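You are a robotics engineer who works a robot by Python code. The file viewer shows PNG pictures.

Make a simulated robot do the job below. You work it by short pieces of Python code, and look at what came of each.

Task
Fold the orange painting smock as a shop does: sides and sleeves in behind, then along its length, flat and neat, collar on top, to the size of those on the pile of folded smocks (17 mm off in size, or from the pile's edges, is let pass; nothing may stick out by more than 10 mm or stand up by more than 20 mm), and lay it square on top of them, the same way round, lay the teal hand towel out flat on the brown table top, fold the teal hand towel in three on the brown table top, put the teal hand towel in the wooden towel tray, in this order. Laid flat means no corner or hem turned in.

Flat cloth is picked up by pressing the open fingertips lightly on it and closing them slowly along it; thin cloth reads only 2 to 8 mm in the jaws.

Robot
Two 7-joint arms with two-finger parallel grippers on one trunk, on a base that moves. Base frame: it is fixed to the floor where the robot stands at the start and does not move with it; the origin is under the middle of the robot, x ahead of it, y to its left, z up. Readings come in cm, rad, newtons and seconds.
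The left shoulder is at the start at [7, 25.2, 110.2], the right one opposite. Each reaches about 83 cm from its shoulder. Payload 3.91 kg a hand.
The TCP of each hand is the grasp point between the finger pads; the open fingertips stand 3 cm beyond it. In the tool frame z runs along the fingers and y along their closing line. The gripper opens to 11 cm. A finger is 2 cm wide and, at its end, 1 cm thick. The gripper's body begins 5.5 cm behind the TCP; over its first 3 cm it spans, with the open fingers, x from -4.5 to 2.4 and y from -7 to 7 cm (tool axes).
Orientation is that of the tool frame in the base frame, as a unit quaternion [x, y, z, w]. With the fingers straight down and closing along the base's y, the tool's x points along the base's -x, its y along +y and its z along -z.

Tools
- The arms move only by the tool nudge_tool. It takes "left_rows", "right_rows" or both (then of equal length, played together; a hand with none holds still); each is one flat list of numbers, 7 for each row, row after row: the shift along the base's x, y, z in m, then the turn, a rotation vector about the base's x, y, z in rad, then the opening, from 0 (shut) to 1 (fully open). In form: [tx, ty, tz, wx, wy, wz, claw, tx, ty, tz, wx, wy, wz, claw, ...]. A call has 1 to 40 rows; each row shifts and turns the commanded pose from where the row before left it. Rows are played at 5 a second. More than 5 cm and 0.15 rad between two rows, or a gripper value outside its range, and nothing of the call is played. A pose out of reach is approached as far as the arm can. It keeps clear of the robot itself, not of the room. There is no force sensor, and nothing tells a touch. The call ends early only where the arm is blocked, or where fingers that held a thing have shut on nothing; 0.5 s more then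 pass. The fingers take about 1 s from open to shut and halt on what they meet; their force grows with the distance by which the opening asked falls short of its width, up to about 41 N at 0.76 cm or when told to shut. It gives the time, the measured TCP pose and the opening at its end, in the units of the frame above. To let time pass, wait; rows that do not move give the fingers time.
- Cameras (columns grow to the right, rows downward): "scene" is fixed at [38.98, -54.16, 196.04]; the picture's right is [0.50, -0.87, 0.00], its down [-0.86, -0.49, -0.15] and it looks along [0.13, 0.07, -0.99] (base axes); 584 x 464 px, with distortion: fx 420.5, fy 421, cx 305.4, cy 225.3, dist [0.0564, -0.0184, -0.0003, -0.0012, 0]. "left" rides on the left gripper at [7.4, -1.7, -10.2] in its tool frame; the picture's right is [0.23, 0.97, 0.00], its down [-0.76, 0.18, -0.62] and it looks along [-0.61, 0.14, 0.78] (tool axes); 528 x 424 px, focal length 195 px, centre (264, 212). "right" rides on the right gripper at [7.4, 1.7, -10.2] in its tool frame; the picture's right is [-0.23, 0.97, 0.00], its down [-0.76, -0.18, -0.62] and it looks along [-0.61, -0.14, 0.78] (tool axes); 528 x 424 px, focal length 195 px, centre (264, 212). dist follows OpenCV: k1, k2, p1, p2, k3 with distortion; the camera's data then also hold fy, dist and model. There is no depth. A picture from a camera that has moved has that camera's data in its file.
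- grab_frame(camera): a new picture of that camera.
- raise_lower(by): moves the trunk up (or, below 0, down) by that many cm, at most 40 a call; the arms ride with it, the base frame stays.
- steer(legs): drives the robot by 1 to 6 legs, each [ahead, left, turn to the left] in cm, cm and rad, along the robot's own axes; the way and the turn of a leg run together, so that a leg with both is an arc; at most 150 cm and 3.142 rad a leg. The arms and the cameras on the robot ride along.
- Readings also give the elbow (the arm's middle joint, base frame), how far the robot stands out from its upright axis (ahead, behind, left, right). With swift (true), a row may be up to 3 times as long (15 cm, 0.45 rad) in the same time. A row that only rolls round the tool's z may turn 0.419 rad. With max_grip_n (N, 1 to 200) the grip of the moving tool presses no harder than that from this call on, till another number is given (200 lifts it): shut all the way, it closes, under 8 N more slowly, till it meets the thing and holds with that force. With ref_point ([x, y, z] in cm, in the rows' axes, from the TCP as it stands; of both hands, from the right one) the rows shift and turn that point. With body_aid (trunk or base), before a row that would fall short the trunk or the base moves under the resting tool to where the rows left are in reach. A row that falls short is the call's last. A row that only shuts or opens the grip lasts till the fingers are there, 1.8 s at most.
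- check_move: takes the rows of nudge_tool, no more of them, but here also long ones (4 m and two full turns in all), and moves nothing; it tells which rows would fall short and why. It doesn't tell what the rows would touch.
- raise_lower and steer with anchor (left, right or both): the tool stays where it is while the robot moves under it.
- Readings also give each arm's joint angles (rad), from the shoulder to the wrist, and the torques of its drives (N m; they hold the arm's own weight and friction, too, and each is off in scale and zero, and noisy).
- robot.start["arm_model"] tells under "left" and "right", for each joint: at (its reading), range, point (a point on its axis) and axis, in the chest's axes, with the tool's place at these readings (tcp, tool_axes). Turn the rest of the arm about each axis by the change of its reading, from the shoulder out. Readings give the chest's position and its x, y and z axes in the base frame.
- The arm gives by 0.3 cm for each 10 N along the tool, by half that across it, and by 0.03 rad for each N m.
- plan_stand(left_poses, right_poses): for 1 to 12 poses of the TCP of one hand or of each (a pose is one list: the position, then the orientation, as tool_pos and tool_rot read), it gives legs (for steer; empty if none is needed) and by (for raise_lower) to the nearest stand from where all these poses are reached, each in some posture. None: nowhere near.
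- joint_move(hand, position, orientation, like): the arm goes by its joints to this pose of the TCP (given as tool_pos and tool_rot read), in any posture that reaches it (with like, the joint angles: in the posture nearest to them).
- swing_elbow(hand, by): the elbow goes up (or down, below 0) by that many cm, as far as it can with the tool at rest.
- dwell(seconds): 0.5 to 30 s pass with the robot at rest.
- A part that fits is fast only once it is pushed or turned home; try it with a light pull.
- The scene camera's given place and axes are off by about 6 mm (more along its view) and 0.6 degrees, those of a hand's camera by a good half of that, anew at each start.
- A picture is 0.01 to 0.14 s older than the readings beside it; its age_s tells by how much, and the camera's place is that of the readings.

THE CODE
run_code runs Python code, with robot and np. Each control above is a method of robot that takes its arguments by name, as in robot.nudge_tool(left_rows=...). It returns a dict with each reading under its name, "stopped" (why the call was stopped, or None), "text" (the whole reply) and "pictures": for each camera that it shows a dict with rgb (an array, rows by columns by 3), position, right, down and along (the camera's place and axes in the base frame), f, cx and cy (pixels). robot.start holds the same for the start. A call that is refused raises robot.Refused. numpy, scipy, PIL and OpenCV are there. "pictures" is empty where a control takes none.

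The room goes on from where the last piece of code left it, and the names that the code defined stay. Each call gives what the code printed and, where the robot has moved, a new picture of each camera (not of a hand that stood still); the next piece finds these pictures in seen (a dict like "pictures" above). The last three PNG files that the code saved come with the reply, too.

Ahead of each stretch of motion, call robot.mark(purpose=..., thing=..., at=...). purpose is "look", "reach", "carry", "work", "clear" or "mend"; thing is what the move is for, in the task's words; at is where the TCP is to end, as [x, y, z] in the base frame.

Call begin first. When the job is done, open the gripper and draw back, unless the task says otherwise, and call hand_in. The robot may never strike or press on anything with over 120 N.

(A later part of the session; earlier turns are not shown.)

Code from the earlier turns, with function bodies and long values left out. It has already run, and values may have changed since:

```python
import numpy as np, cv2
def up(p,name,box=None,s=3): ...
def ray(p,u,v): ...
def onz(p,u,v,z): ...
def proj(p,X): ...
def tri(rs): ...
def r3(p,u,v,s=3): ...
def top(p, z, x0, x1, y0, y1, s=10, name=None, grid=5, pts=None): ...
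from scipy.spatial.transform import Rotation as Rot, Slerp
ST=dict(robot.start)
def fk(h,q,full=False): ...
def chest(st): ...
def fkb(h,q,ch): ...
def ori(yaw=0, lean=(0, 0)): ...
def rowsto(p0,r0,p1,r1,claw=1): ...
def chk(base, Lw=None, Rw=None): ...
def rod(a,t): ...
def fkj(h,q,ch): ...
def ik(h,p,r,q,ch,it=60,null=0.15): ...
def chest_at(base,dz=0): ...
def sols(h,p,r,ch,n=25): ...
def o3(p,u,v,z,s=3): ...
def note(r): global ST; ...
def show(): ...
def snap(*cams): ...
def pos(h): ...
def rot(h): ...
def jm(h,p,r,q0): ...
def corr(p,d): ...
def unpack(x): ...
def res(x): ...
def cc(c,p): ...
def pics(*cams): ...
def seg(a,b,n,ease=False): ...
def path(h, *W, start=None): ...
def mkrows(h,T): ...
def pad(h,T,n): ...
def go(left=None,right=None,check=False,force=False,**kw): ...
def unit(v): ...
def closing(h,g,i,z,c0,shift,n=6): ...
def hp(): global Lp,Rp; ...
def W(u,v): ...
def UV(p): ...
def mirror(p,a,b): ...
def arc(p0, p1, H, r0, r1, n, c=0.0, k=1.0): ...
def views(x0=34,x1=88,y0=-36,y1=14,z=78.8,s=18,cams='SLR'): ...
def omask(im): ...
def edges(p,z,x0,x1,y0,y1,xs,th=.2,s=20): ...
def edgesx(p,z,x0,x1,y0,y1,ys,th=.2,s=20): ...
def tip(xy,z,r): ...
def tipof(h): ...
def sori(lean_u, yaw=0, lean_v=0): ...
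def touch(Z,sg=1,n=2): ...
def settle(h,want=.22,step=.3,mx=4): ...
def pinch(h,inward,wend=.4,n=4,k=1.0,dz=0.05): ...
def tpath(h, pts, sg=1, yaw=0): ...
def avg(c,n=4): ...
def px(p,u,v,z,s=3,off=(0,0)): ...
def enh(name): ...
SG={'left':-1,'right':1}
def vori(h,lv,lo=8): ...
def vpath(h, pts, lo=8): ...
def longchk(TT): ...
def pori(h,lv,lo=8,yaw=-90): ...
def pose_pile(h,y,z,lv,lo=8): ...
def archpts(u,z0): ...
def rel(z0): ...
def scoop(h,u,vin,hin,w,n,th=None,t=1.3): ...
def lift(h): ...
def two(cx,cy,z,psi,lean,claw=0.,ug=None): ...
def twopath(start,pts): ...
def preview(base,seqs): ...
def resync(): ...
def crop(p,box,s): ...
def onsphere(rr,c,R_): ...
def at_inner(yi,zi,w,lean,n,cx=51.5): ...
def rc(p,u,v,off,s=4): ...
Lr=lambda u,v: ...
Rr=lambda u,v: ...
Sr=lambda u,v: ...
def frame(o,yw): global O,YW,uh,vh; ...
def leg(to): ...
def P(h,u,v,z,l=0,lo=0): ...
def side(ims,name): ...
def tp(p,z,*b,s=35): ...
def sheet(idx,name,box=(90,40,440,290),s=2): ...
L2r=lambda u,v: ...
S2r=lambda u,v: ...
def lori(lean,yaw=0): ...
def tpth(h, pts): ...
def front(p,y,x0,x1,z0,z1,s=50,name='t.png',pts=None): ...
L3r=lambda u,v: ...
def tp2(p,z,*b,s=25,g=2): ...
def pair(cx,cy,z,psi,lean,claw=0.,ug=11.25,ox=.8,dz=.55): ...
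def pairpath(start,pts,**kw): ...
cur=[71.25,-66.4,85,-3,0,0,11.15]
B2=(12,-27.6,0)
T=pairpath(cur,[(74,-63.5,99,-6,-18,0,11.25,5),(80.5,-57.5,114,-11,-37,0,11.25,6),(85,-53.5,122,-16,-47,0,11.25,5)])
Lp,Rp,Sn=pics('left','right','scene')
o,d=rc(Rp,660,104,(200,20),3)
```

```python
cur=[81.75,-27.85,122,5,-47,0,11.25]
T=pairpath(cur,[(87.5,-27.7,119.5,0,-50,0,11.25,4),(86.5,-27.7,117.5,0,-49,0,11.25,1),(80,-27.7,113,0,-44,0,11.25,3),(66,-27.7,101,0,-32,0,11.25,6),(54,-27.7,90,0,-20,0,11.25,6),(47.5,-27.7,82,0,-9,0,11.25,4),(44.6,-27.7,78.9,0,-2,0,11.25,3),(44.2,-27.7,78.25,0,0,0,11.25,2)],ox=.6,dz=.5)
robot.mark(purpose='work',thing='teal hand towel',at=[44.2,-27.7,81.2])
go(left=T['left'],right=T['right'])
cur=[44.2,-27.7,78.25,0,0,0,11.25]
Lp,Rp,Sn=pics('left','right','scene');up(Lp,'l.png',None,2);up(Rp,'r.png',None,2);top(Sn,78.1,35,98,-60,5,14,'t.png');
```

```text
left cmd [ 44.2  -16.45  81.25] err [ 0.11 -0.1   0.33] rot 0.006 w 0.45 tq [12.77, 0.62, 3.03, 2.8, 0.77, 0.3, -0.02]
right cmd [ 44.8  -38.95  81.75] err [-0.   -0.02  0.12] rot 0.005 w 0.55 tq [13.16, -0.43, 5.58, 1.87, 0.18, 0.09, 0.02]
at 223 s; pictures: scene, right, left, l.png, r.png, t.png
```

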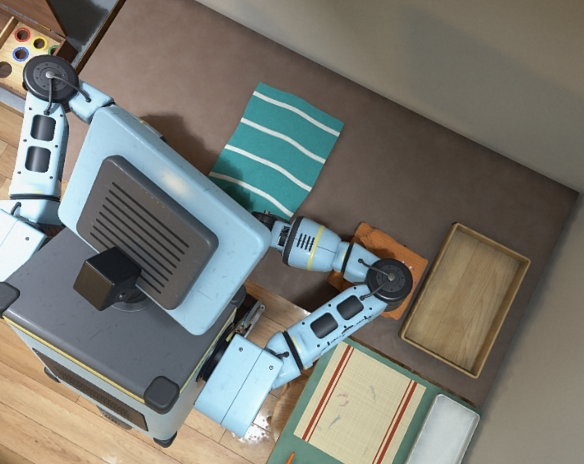

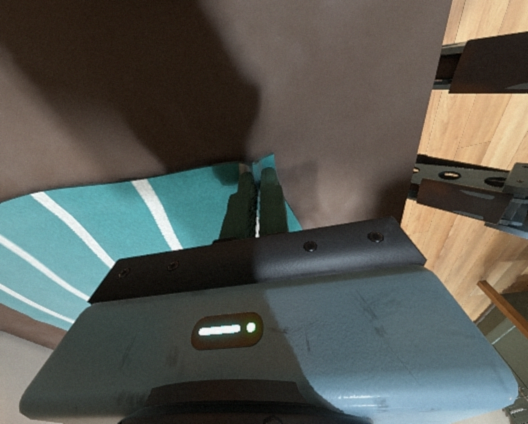

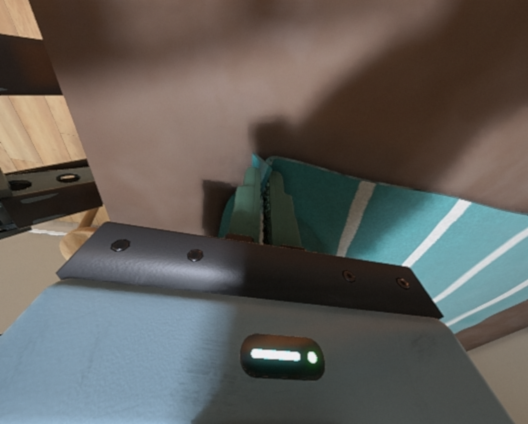

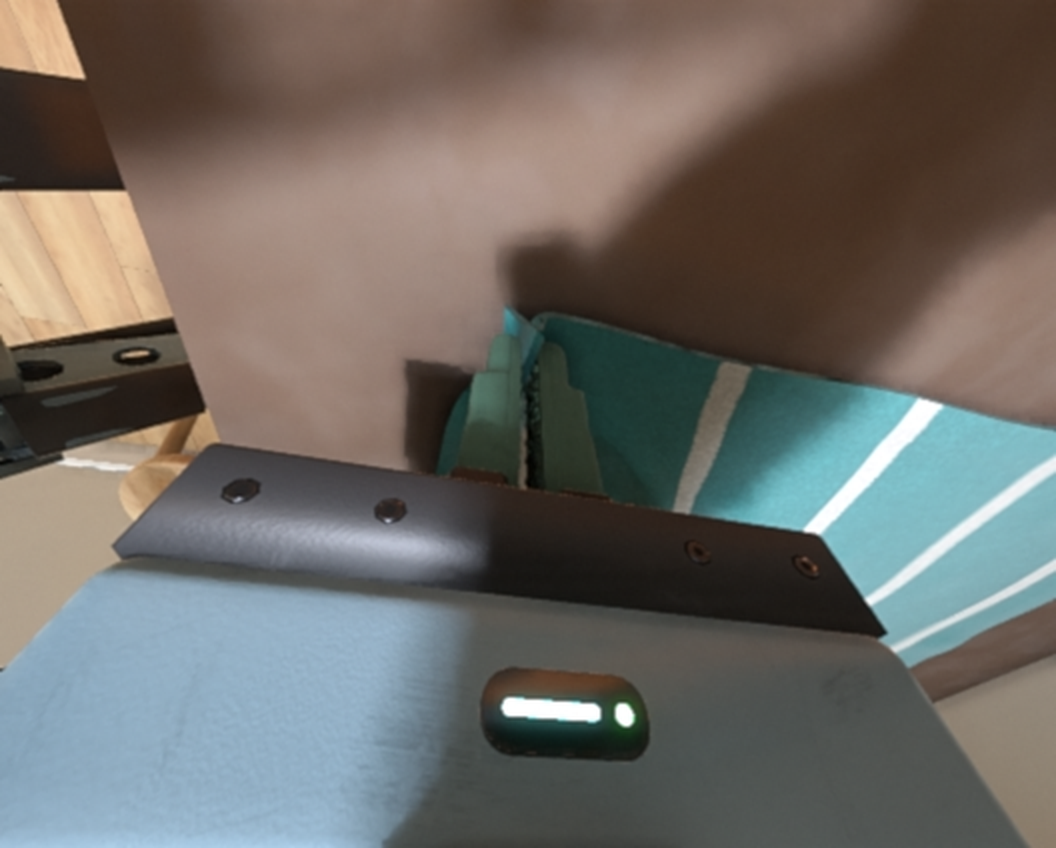

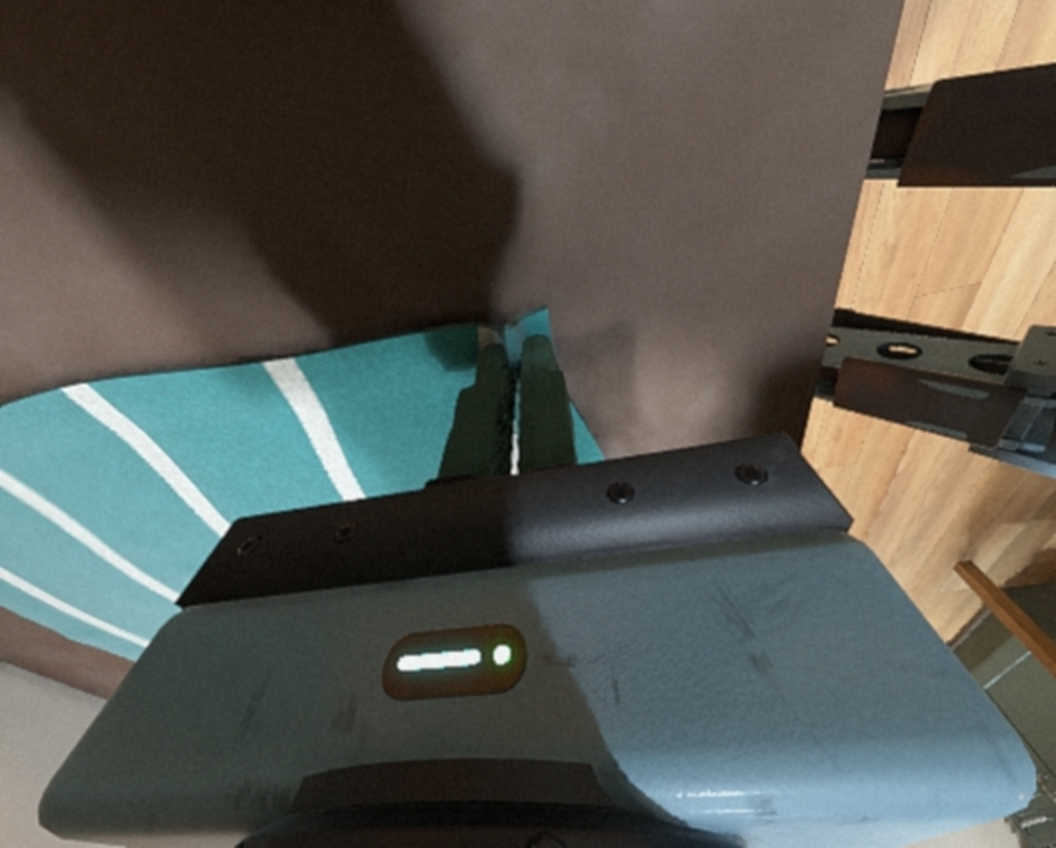

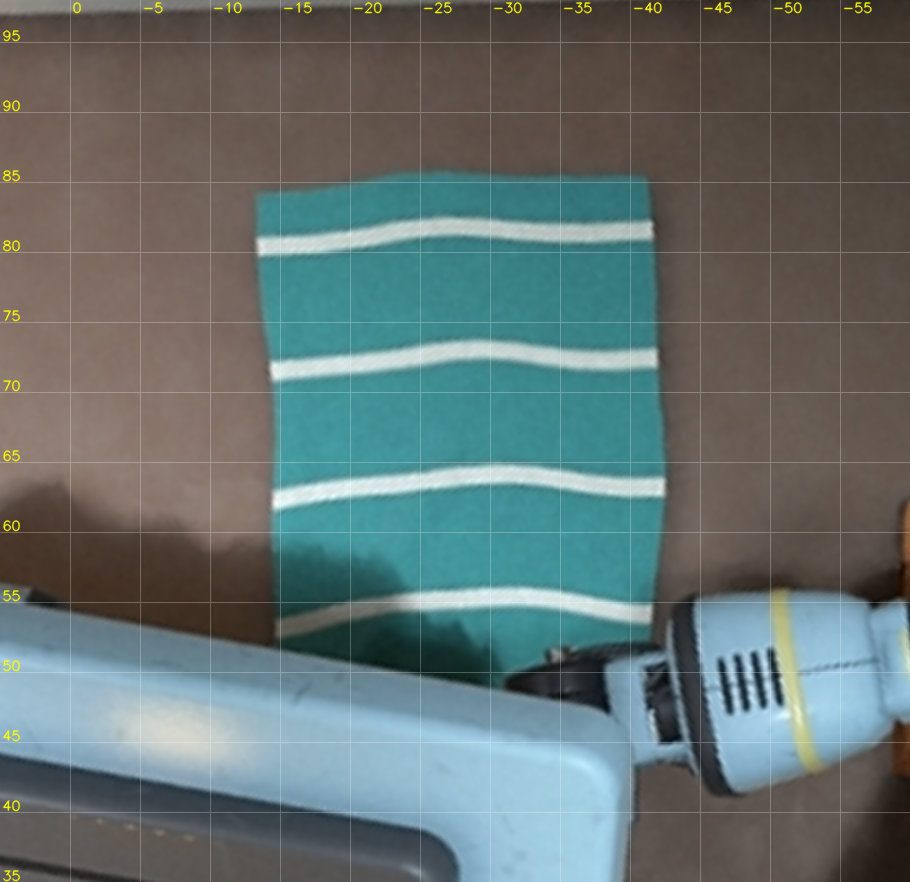

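```python
T=pairpath(cur,[(43.7,-27.7,78.3,0,0,.14,11.25,1),(42.0,-27.7,78.3,0,0,.45,11.3,4),(41.6,-27.7,80,0,0,.48,11.4,2),(42,-27.7,89,0,0,.48,11.6,3)],ox=.6,dz=.42)
robot.mark(purpose='clear',thing='teal hand towel',at=[42,-27.7,92])
go(left=T['left'],right=T['right'])
cur=[42,-27.7,89,0,0,.48,11.6]
Lp,Rp,Sn=pics('left','right','scene');up(Lp,'l.png',None,2);up(Rp,'r.png',None,2)
side([tp2(Lp,78.2,33,90,-35,-8,s=16,g=5),tp2(Rp,78.6,33,90,-47,-20,s=16,g=5),tp2(Sn,78.1,33,90,-45,-10,s=16,g=5)],'a.png')
```

```text
left cmd [ 42.  -16.1  92. ] err [ 0.01 -0.04 -0.02] rot 0.007 w 5.28 tq [14.74, -0.16, 4.09, -0.7, -0.08, 0.01, 0.04]
right cmd [ 42.6  -39.3   92.42] err [-0.04 -0.08  0.01] rot 0.006 w 5.24 tq [13.2, -0.85, 6.21, -0.61, -0.04, -0.05, 0.02]
at 226 s; pictures: scene, right, left, r.png, _t.png, a.png
```

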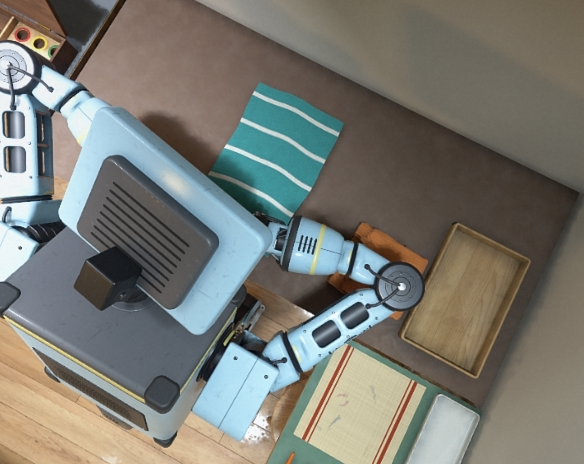

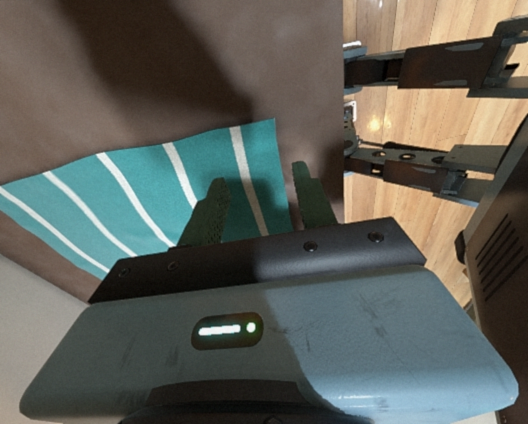

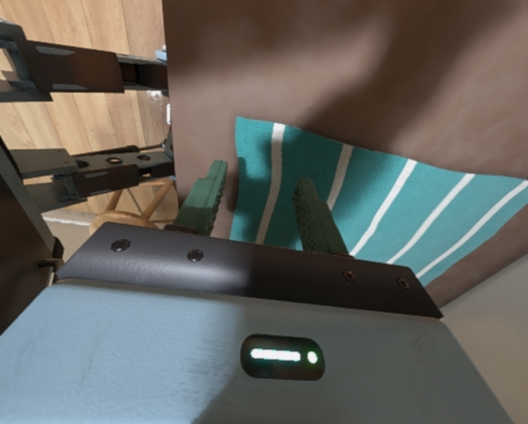

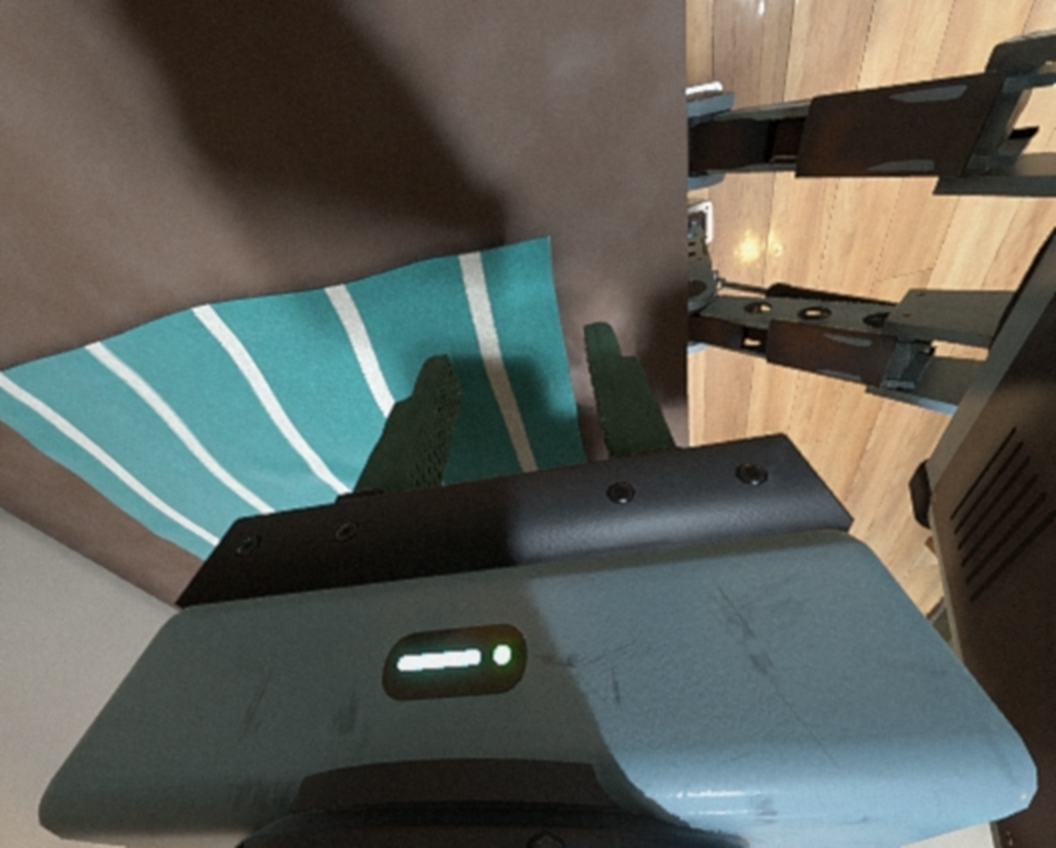

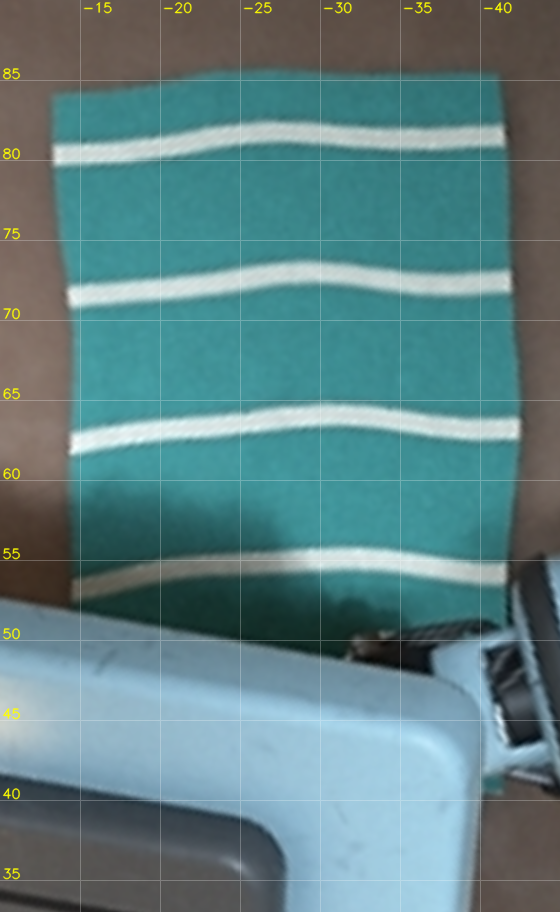

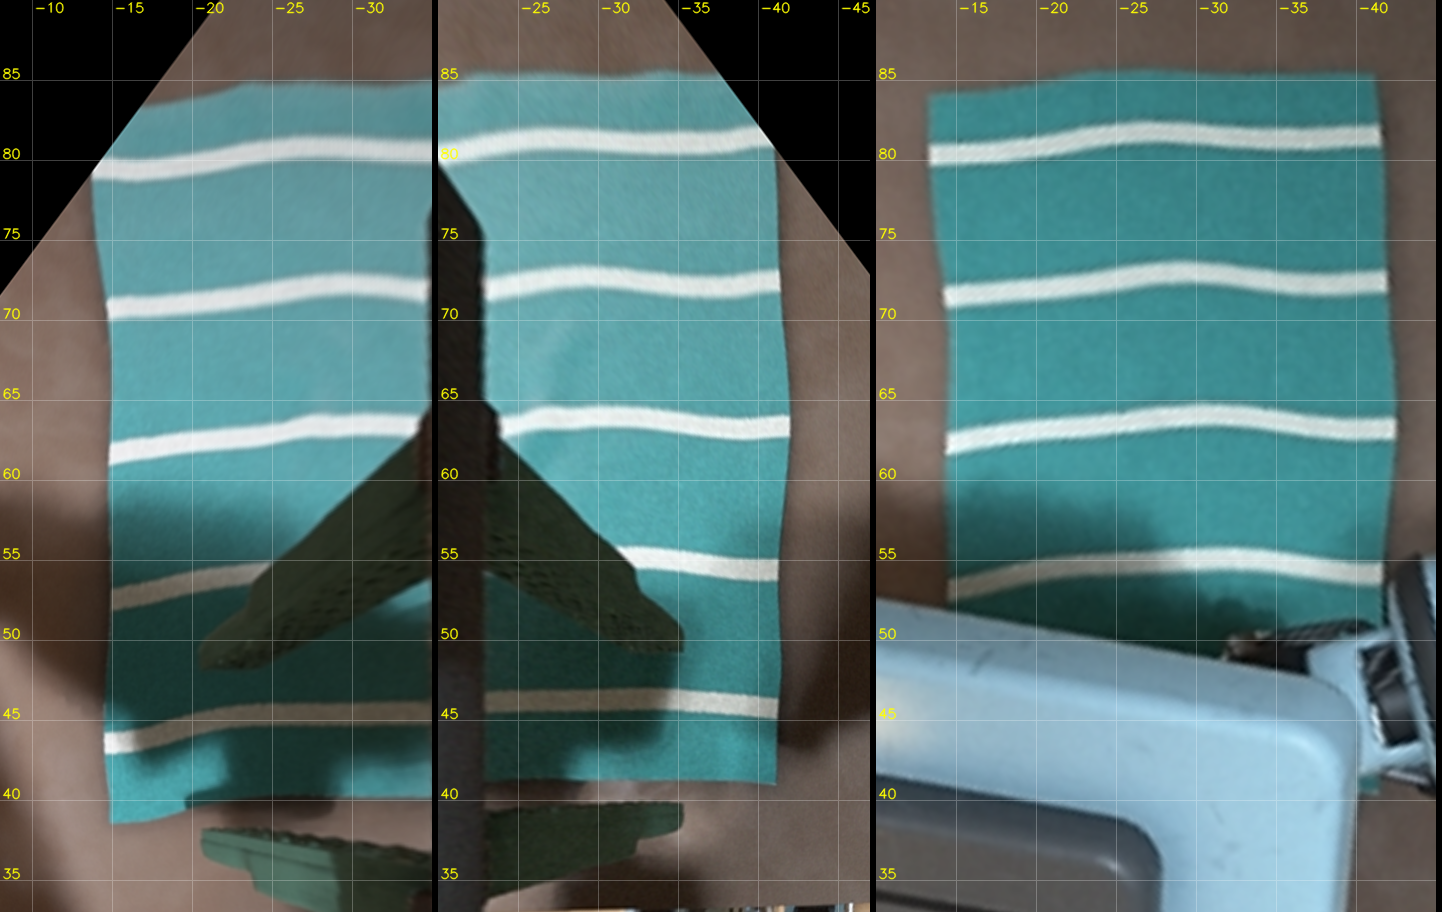

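```python
note(robot.dwell(seconds=2.0))
Lp,Rp,Sn=avg('left',4),avg('right',4),avg('scene',4)
side([tp2(Lp,78.2,35,90,-44,-10,s=16,g=5),tp2(Rp,78.6,35,90,-45,-12,s=16,g=5)],'a.png');enh('a.png')
def hr(h,lean,ly=0,yaw=0): return Rot.from_euler('z',yaw,degrees=True)*ori(SG[h]*90,(lean,ly))
TL=tpth('left',[(40.0,-17.3,80.5,hr('left',-3,-2),.345,3),(40.0,-17.3,78.05,None,None,3)])
TR=tpth('right',[(42.2,-38.6,81,hr('right',-3),.345,3),(42.2,-38.6,78.5,None,None,3)])
print(longchk({'left':TL,'right':TR}))
for h,t in(('left',TL[-1]),('right',TR[-1]),('left',[tip((65.2,-17.3),79.9,hr('left',26)),hr('left',26)]),('right',[tip((66.6,-39),80.4,hr('right',26)),hr('right',26)])):
    q,e,m,_=ik(h,t[0],t[1],ST[h+'_joint angles'],chest(ST));print(h,q,round(e,2),round(m,2))
up(Sn,'s.png',(190,60,370,240),6)
```

```text
every row is in reach
left [ 2.02  0.48 -1.95  2.46  1.18 -1.42  0.47] 0.0 0.05
right [ 1.97  0.54 -1.86  2.42  1.19 -1.43  0.35] 0.0 0.1
left [ 2.03  0.23 -1.84  1.03  1.99 -1.62 -0.81] 0.0 0.39
right [ 2.02  0.18 -1.82  0.91  1.97 -1.67 -0.87] 0.0 0.34
at 228 s; pictures: scene, _t.png, a.png, s.png
```

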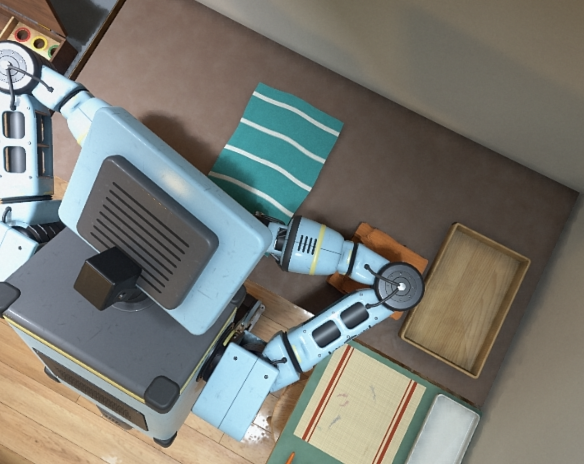

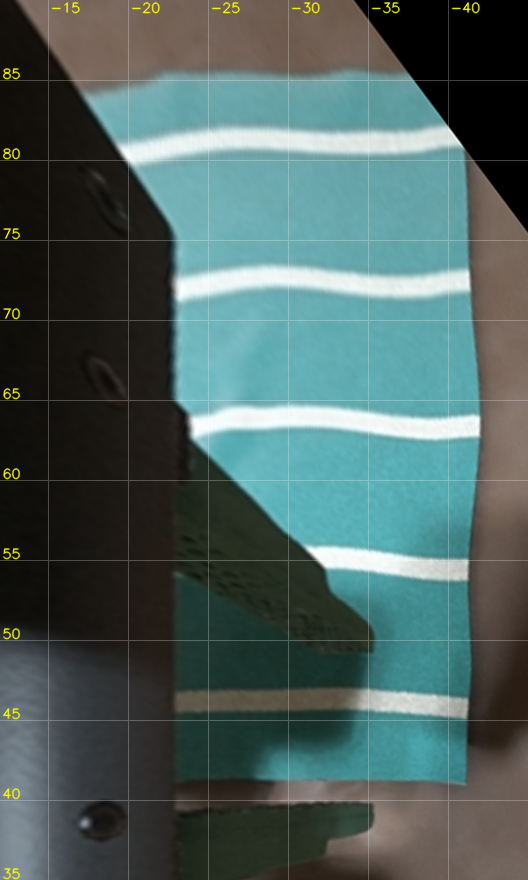

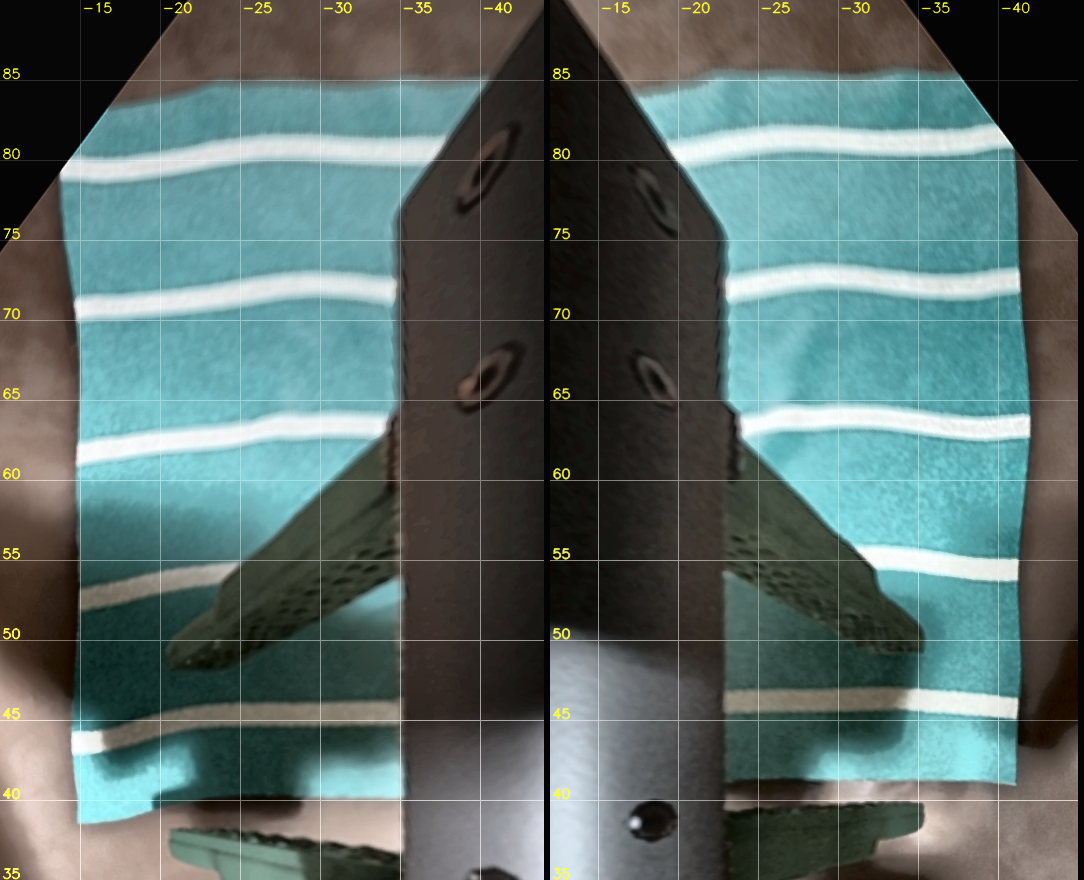

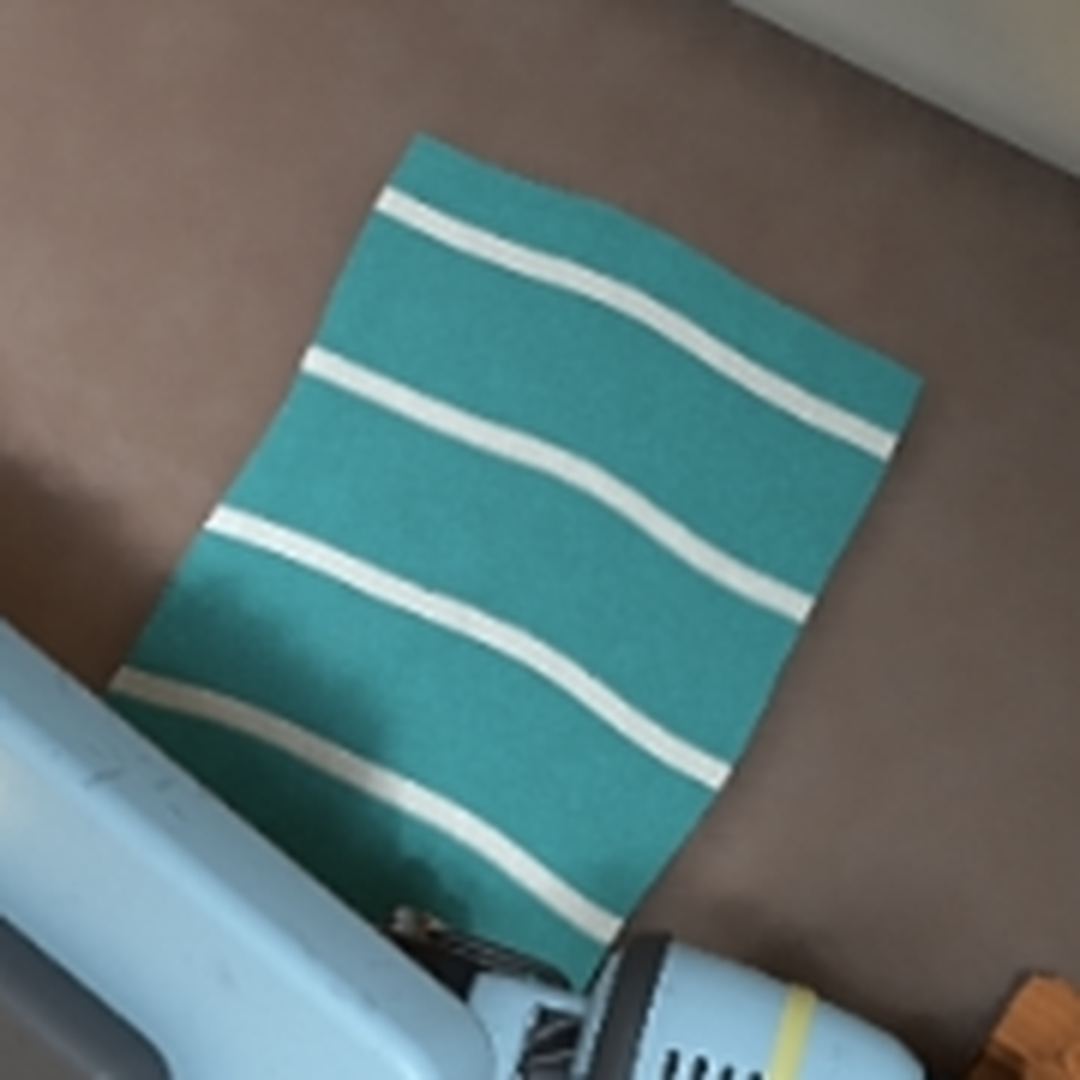

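```python
TL=tpth('left',[(40.0,-17.3,80.3,hr('left',-3,-1),.345,3),(40.0,-17.3,78.08,None,None,3)])
TR=tpth('right',[(42.2,-38.6,80.7,hr('right',-3),.345,3),(42.2,-38.6,78.42,None,None,3)])
robot.mark(purpose='reach',thing='teal hand towel',at=[40.,-17.3,81.1])
go(left=TL,right=TR)
Lp,Rp=pics('left','right');up(Lp,'l.png',(160,90,380,260),5);up(Rp,'r.png',(150,90,370,260),5)
```

```text
left cmd [ 39.84 -17.35  81.08] err [ 0.01 -0.08  0.13] rot 0.003 w 3.78 tq [15.26, 0.74, 3.82, 2.96, -0.13, 0.14, 0.1]
right cmd [ 42.04 -38.6   81.42] err [-0.07 -0.04  0.16] rot 0.004 w 3.84 tq [12.32, 0.02, 5.0, 1.99, 0.05, 0.11, 0.03]
at 230 s; pictures: scene, right, left, l.png, r.png
```

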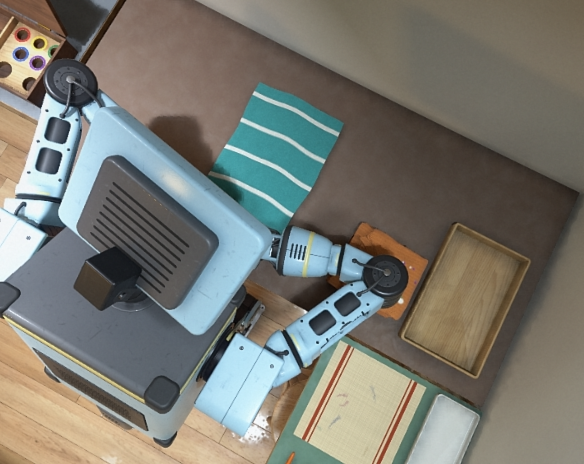

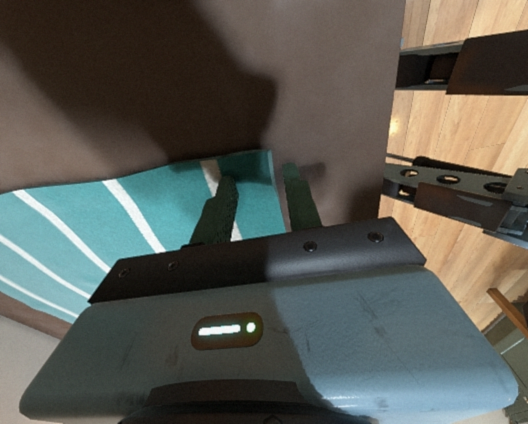

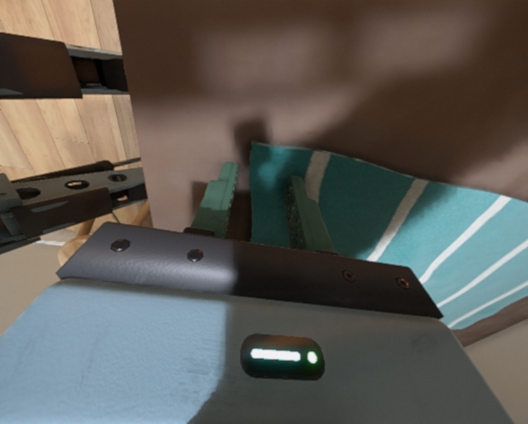

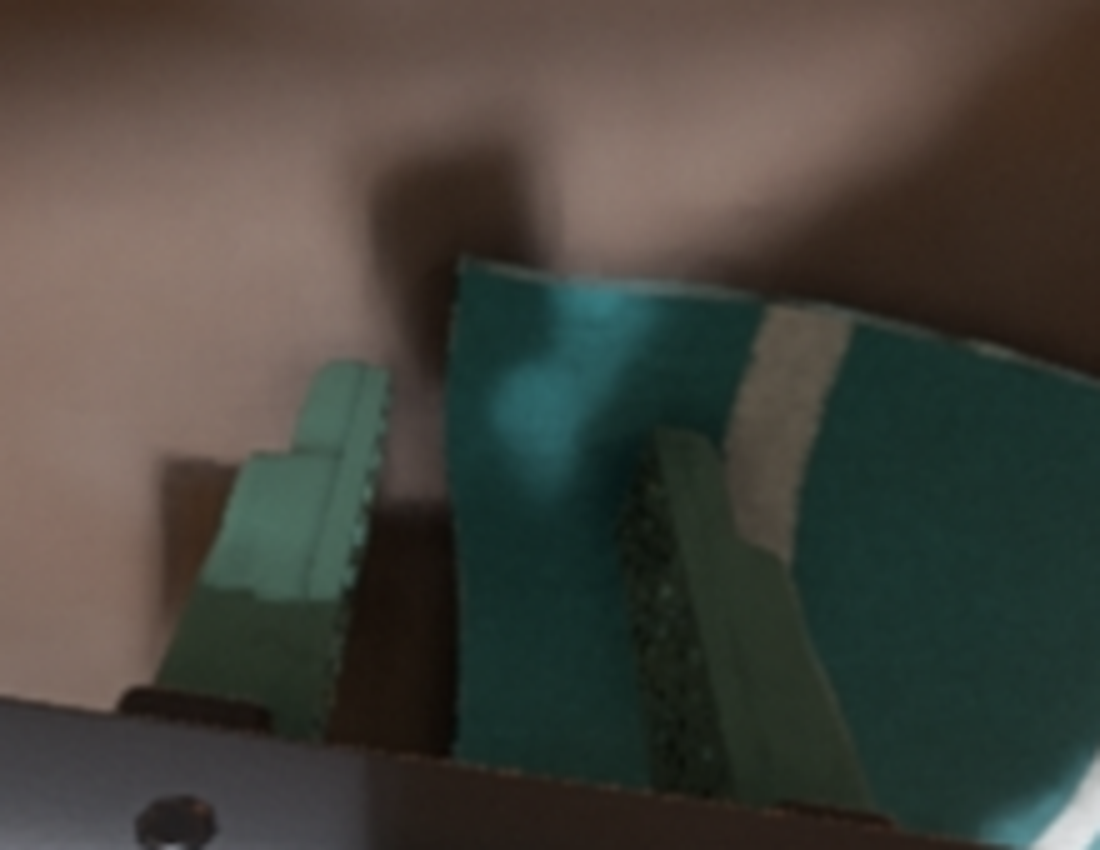

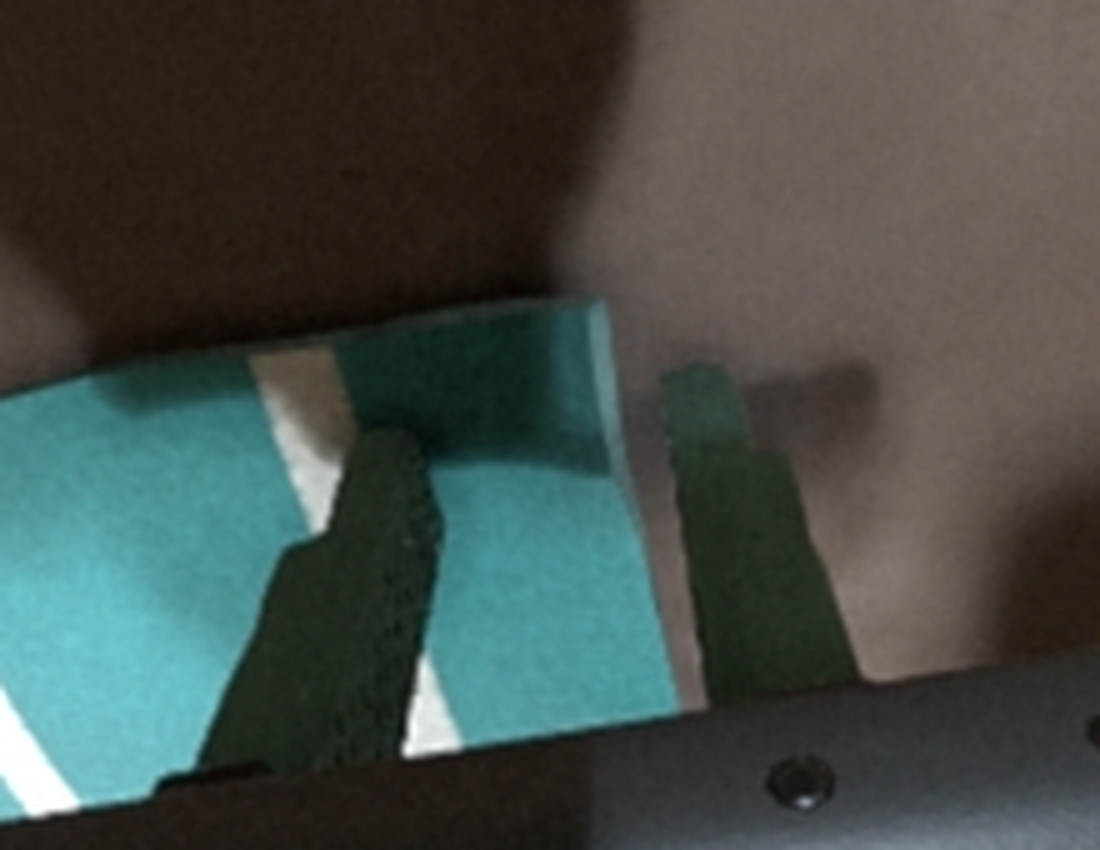

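```python
TL=pinch('left',(1,0),wend=.45,n=4,k=1.,dz=-.15);TR=pinch('right',(1,0),wend=.45,n=4,k=1.,dz=-.15)
robot.mark(purpose='work',thing='teal hand towel',at=[66.5,-17.3,82.6])
go(left=TL,right=TR)
print(tipof('left'),tipof('right'))
Lp,Rp=pics('left','right');up(Lp,'l.png',(160,90,380,260),5);up(Rp,'r.png',(150,90,370,260),5)
```

```text
left cmd [ 41.51 -17.35  81.01] err [-0.07 -0.05  0.27] rot 0.004 w 0.65 tq [15.46, 0.82, 3.78, 1.63, -0.17, -0.09, 0.1]
right cmd [ 43.71 -38.6   81.35] err [-0.17 -0.01  0.27] rot 0.007 w 0.33 tq [12.82, 0.74, 4.88, 1.2, -0.36, -0.07, -0.01]
[ 41.59 -17.36  78.28] [ 43.71 -38.6   78.63]
at 231 s; pictures: scene, right, left, l.png, r.png
```

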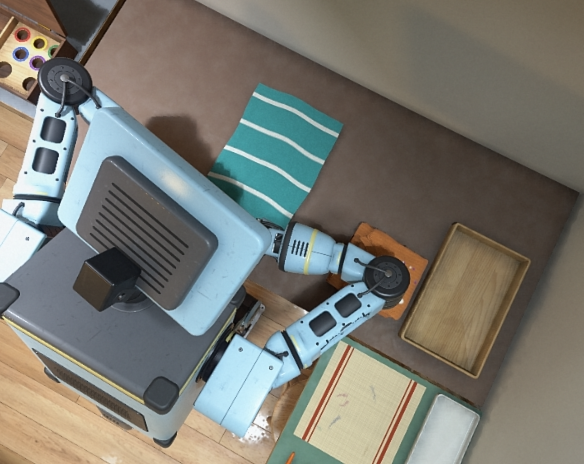

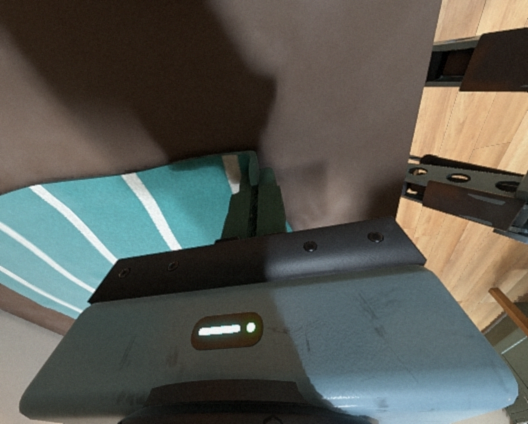

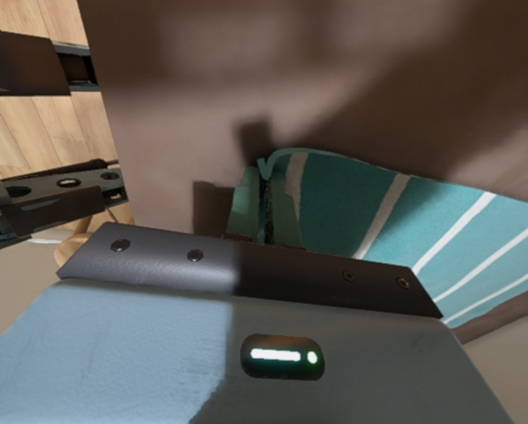

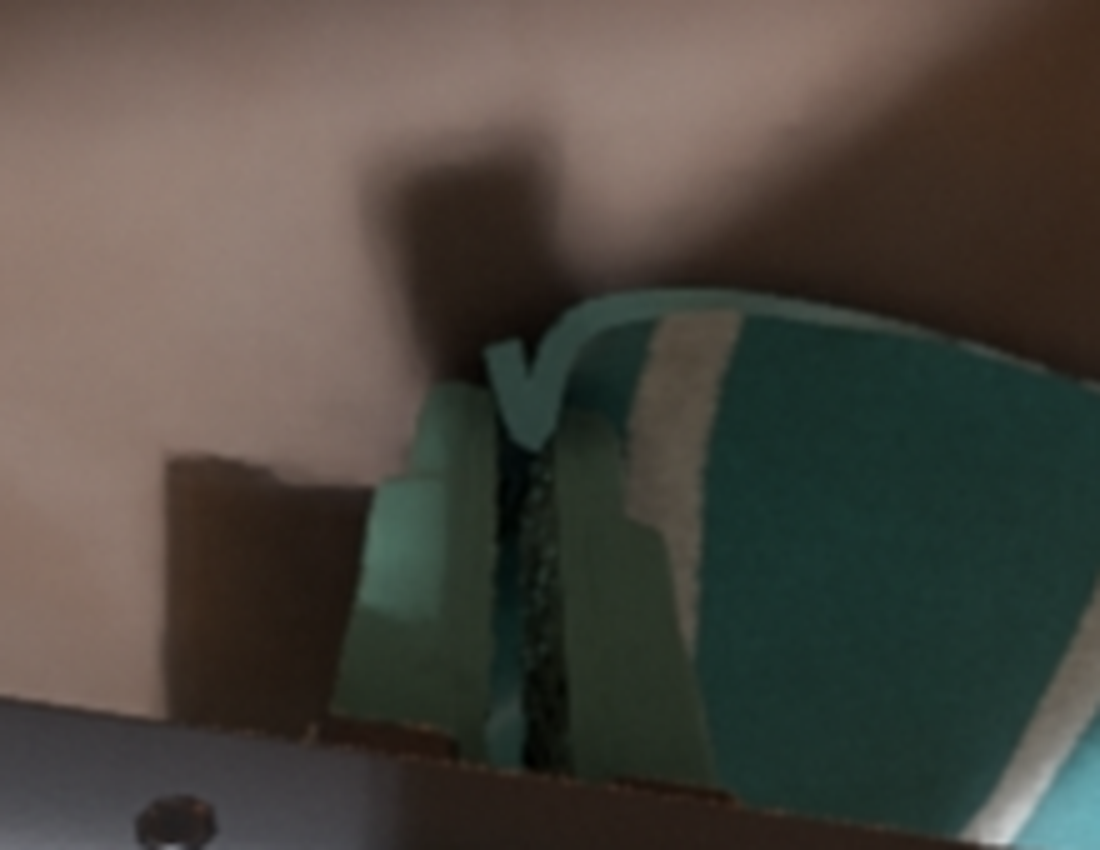

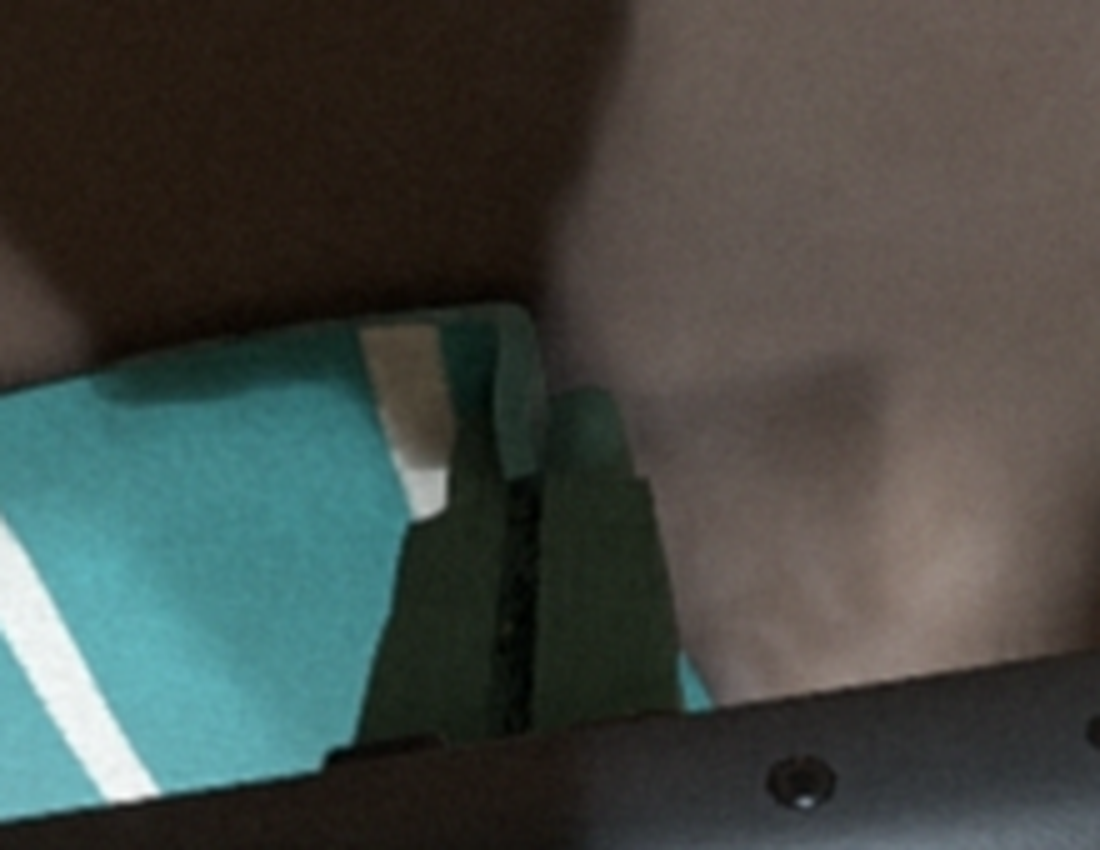

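```python
def foldpath(h,x0,x1,y0,y1,z0,z1,l0,l1,H,n,k=.6):
    pts=[]
    for i in range(1,n+1):
        s=i/n;w=(1-k)*s+k*(1-np.cos(np.pi*s))/2
        pts.append((x0+(x1-x0)*w,y0+(y1-y0)*min(1,2*s),z0+(z1-z0)*s+H*np.sin(np.pi*s),hr(h,l0+(l1-l0)*s),0.,1))
    return tpth(h,pts)
TL=foldpath('left',41.6,65.1,-17.35,-17.2,78.2,80.1,-3,26,8.2,16)
TR=foldpath('right',43.8,66.5,-38.6,-39.1,78.6,80.5,-3,26,8.2,16)
go(left=TL,right=TR)
Lp,Rp,Sn=pics('left','right','scene');up(Lp,'l.png',(60,60,460,300),3);up(Rp,'r.png',(60,60,460,300),3);top(Sn,78.4,45,90,-50,-5,18,'t.png');
```

```text
left cmd [ 66.42 -17.2   82.8 ] err [ 0.04 -0.09 -0.01] rot 0.004 w 0.4 tq [26.27, 1.77, 4.54, -0.22, 0.09, -0.46, 0.1]
right cmd [ 67.82 -39.1   83.2 ] err [-0.01  0.05  0.  ] rot 0.008 w 0.32 tq [21.59, 0.67, 5.52, 0.13, -0.03, -0.54, 0.08]
at 234 s; pictures: scene, right, left, l.png, r.png, t.png
```

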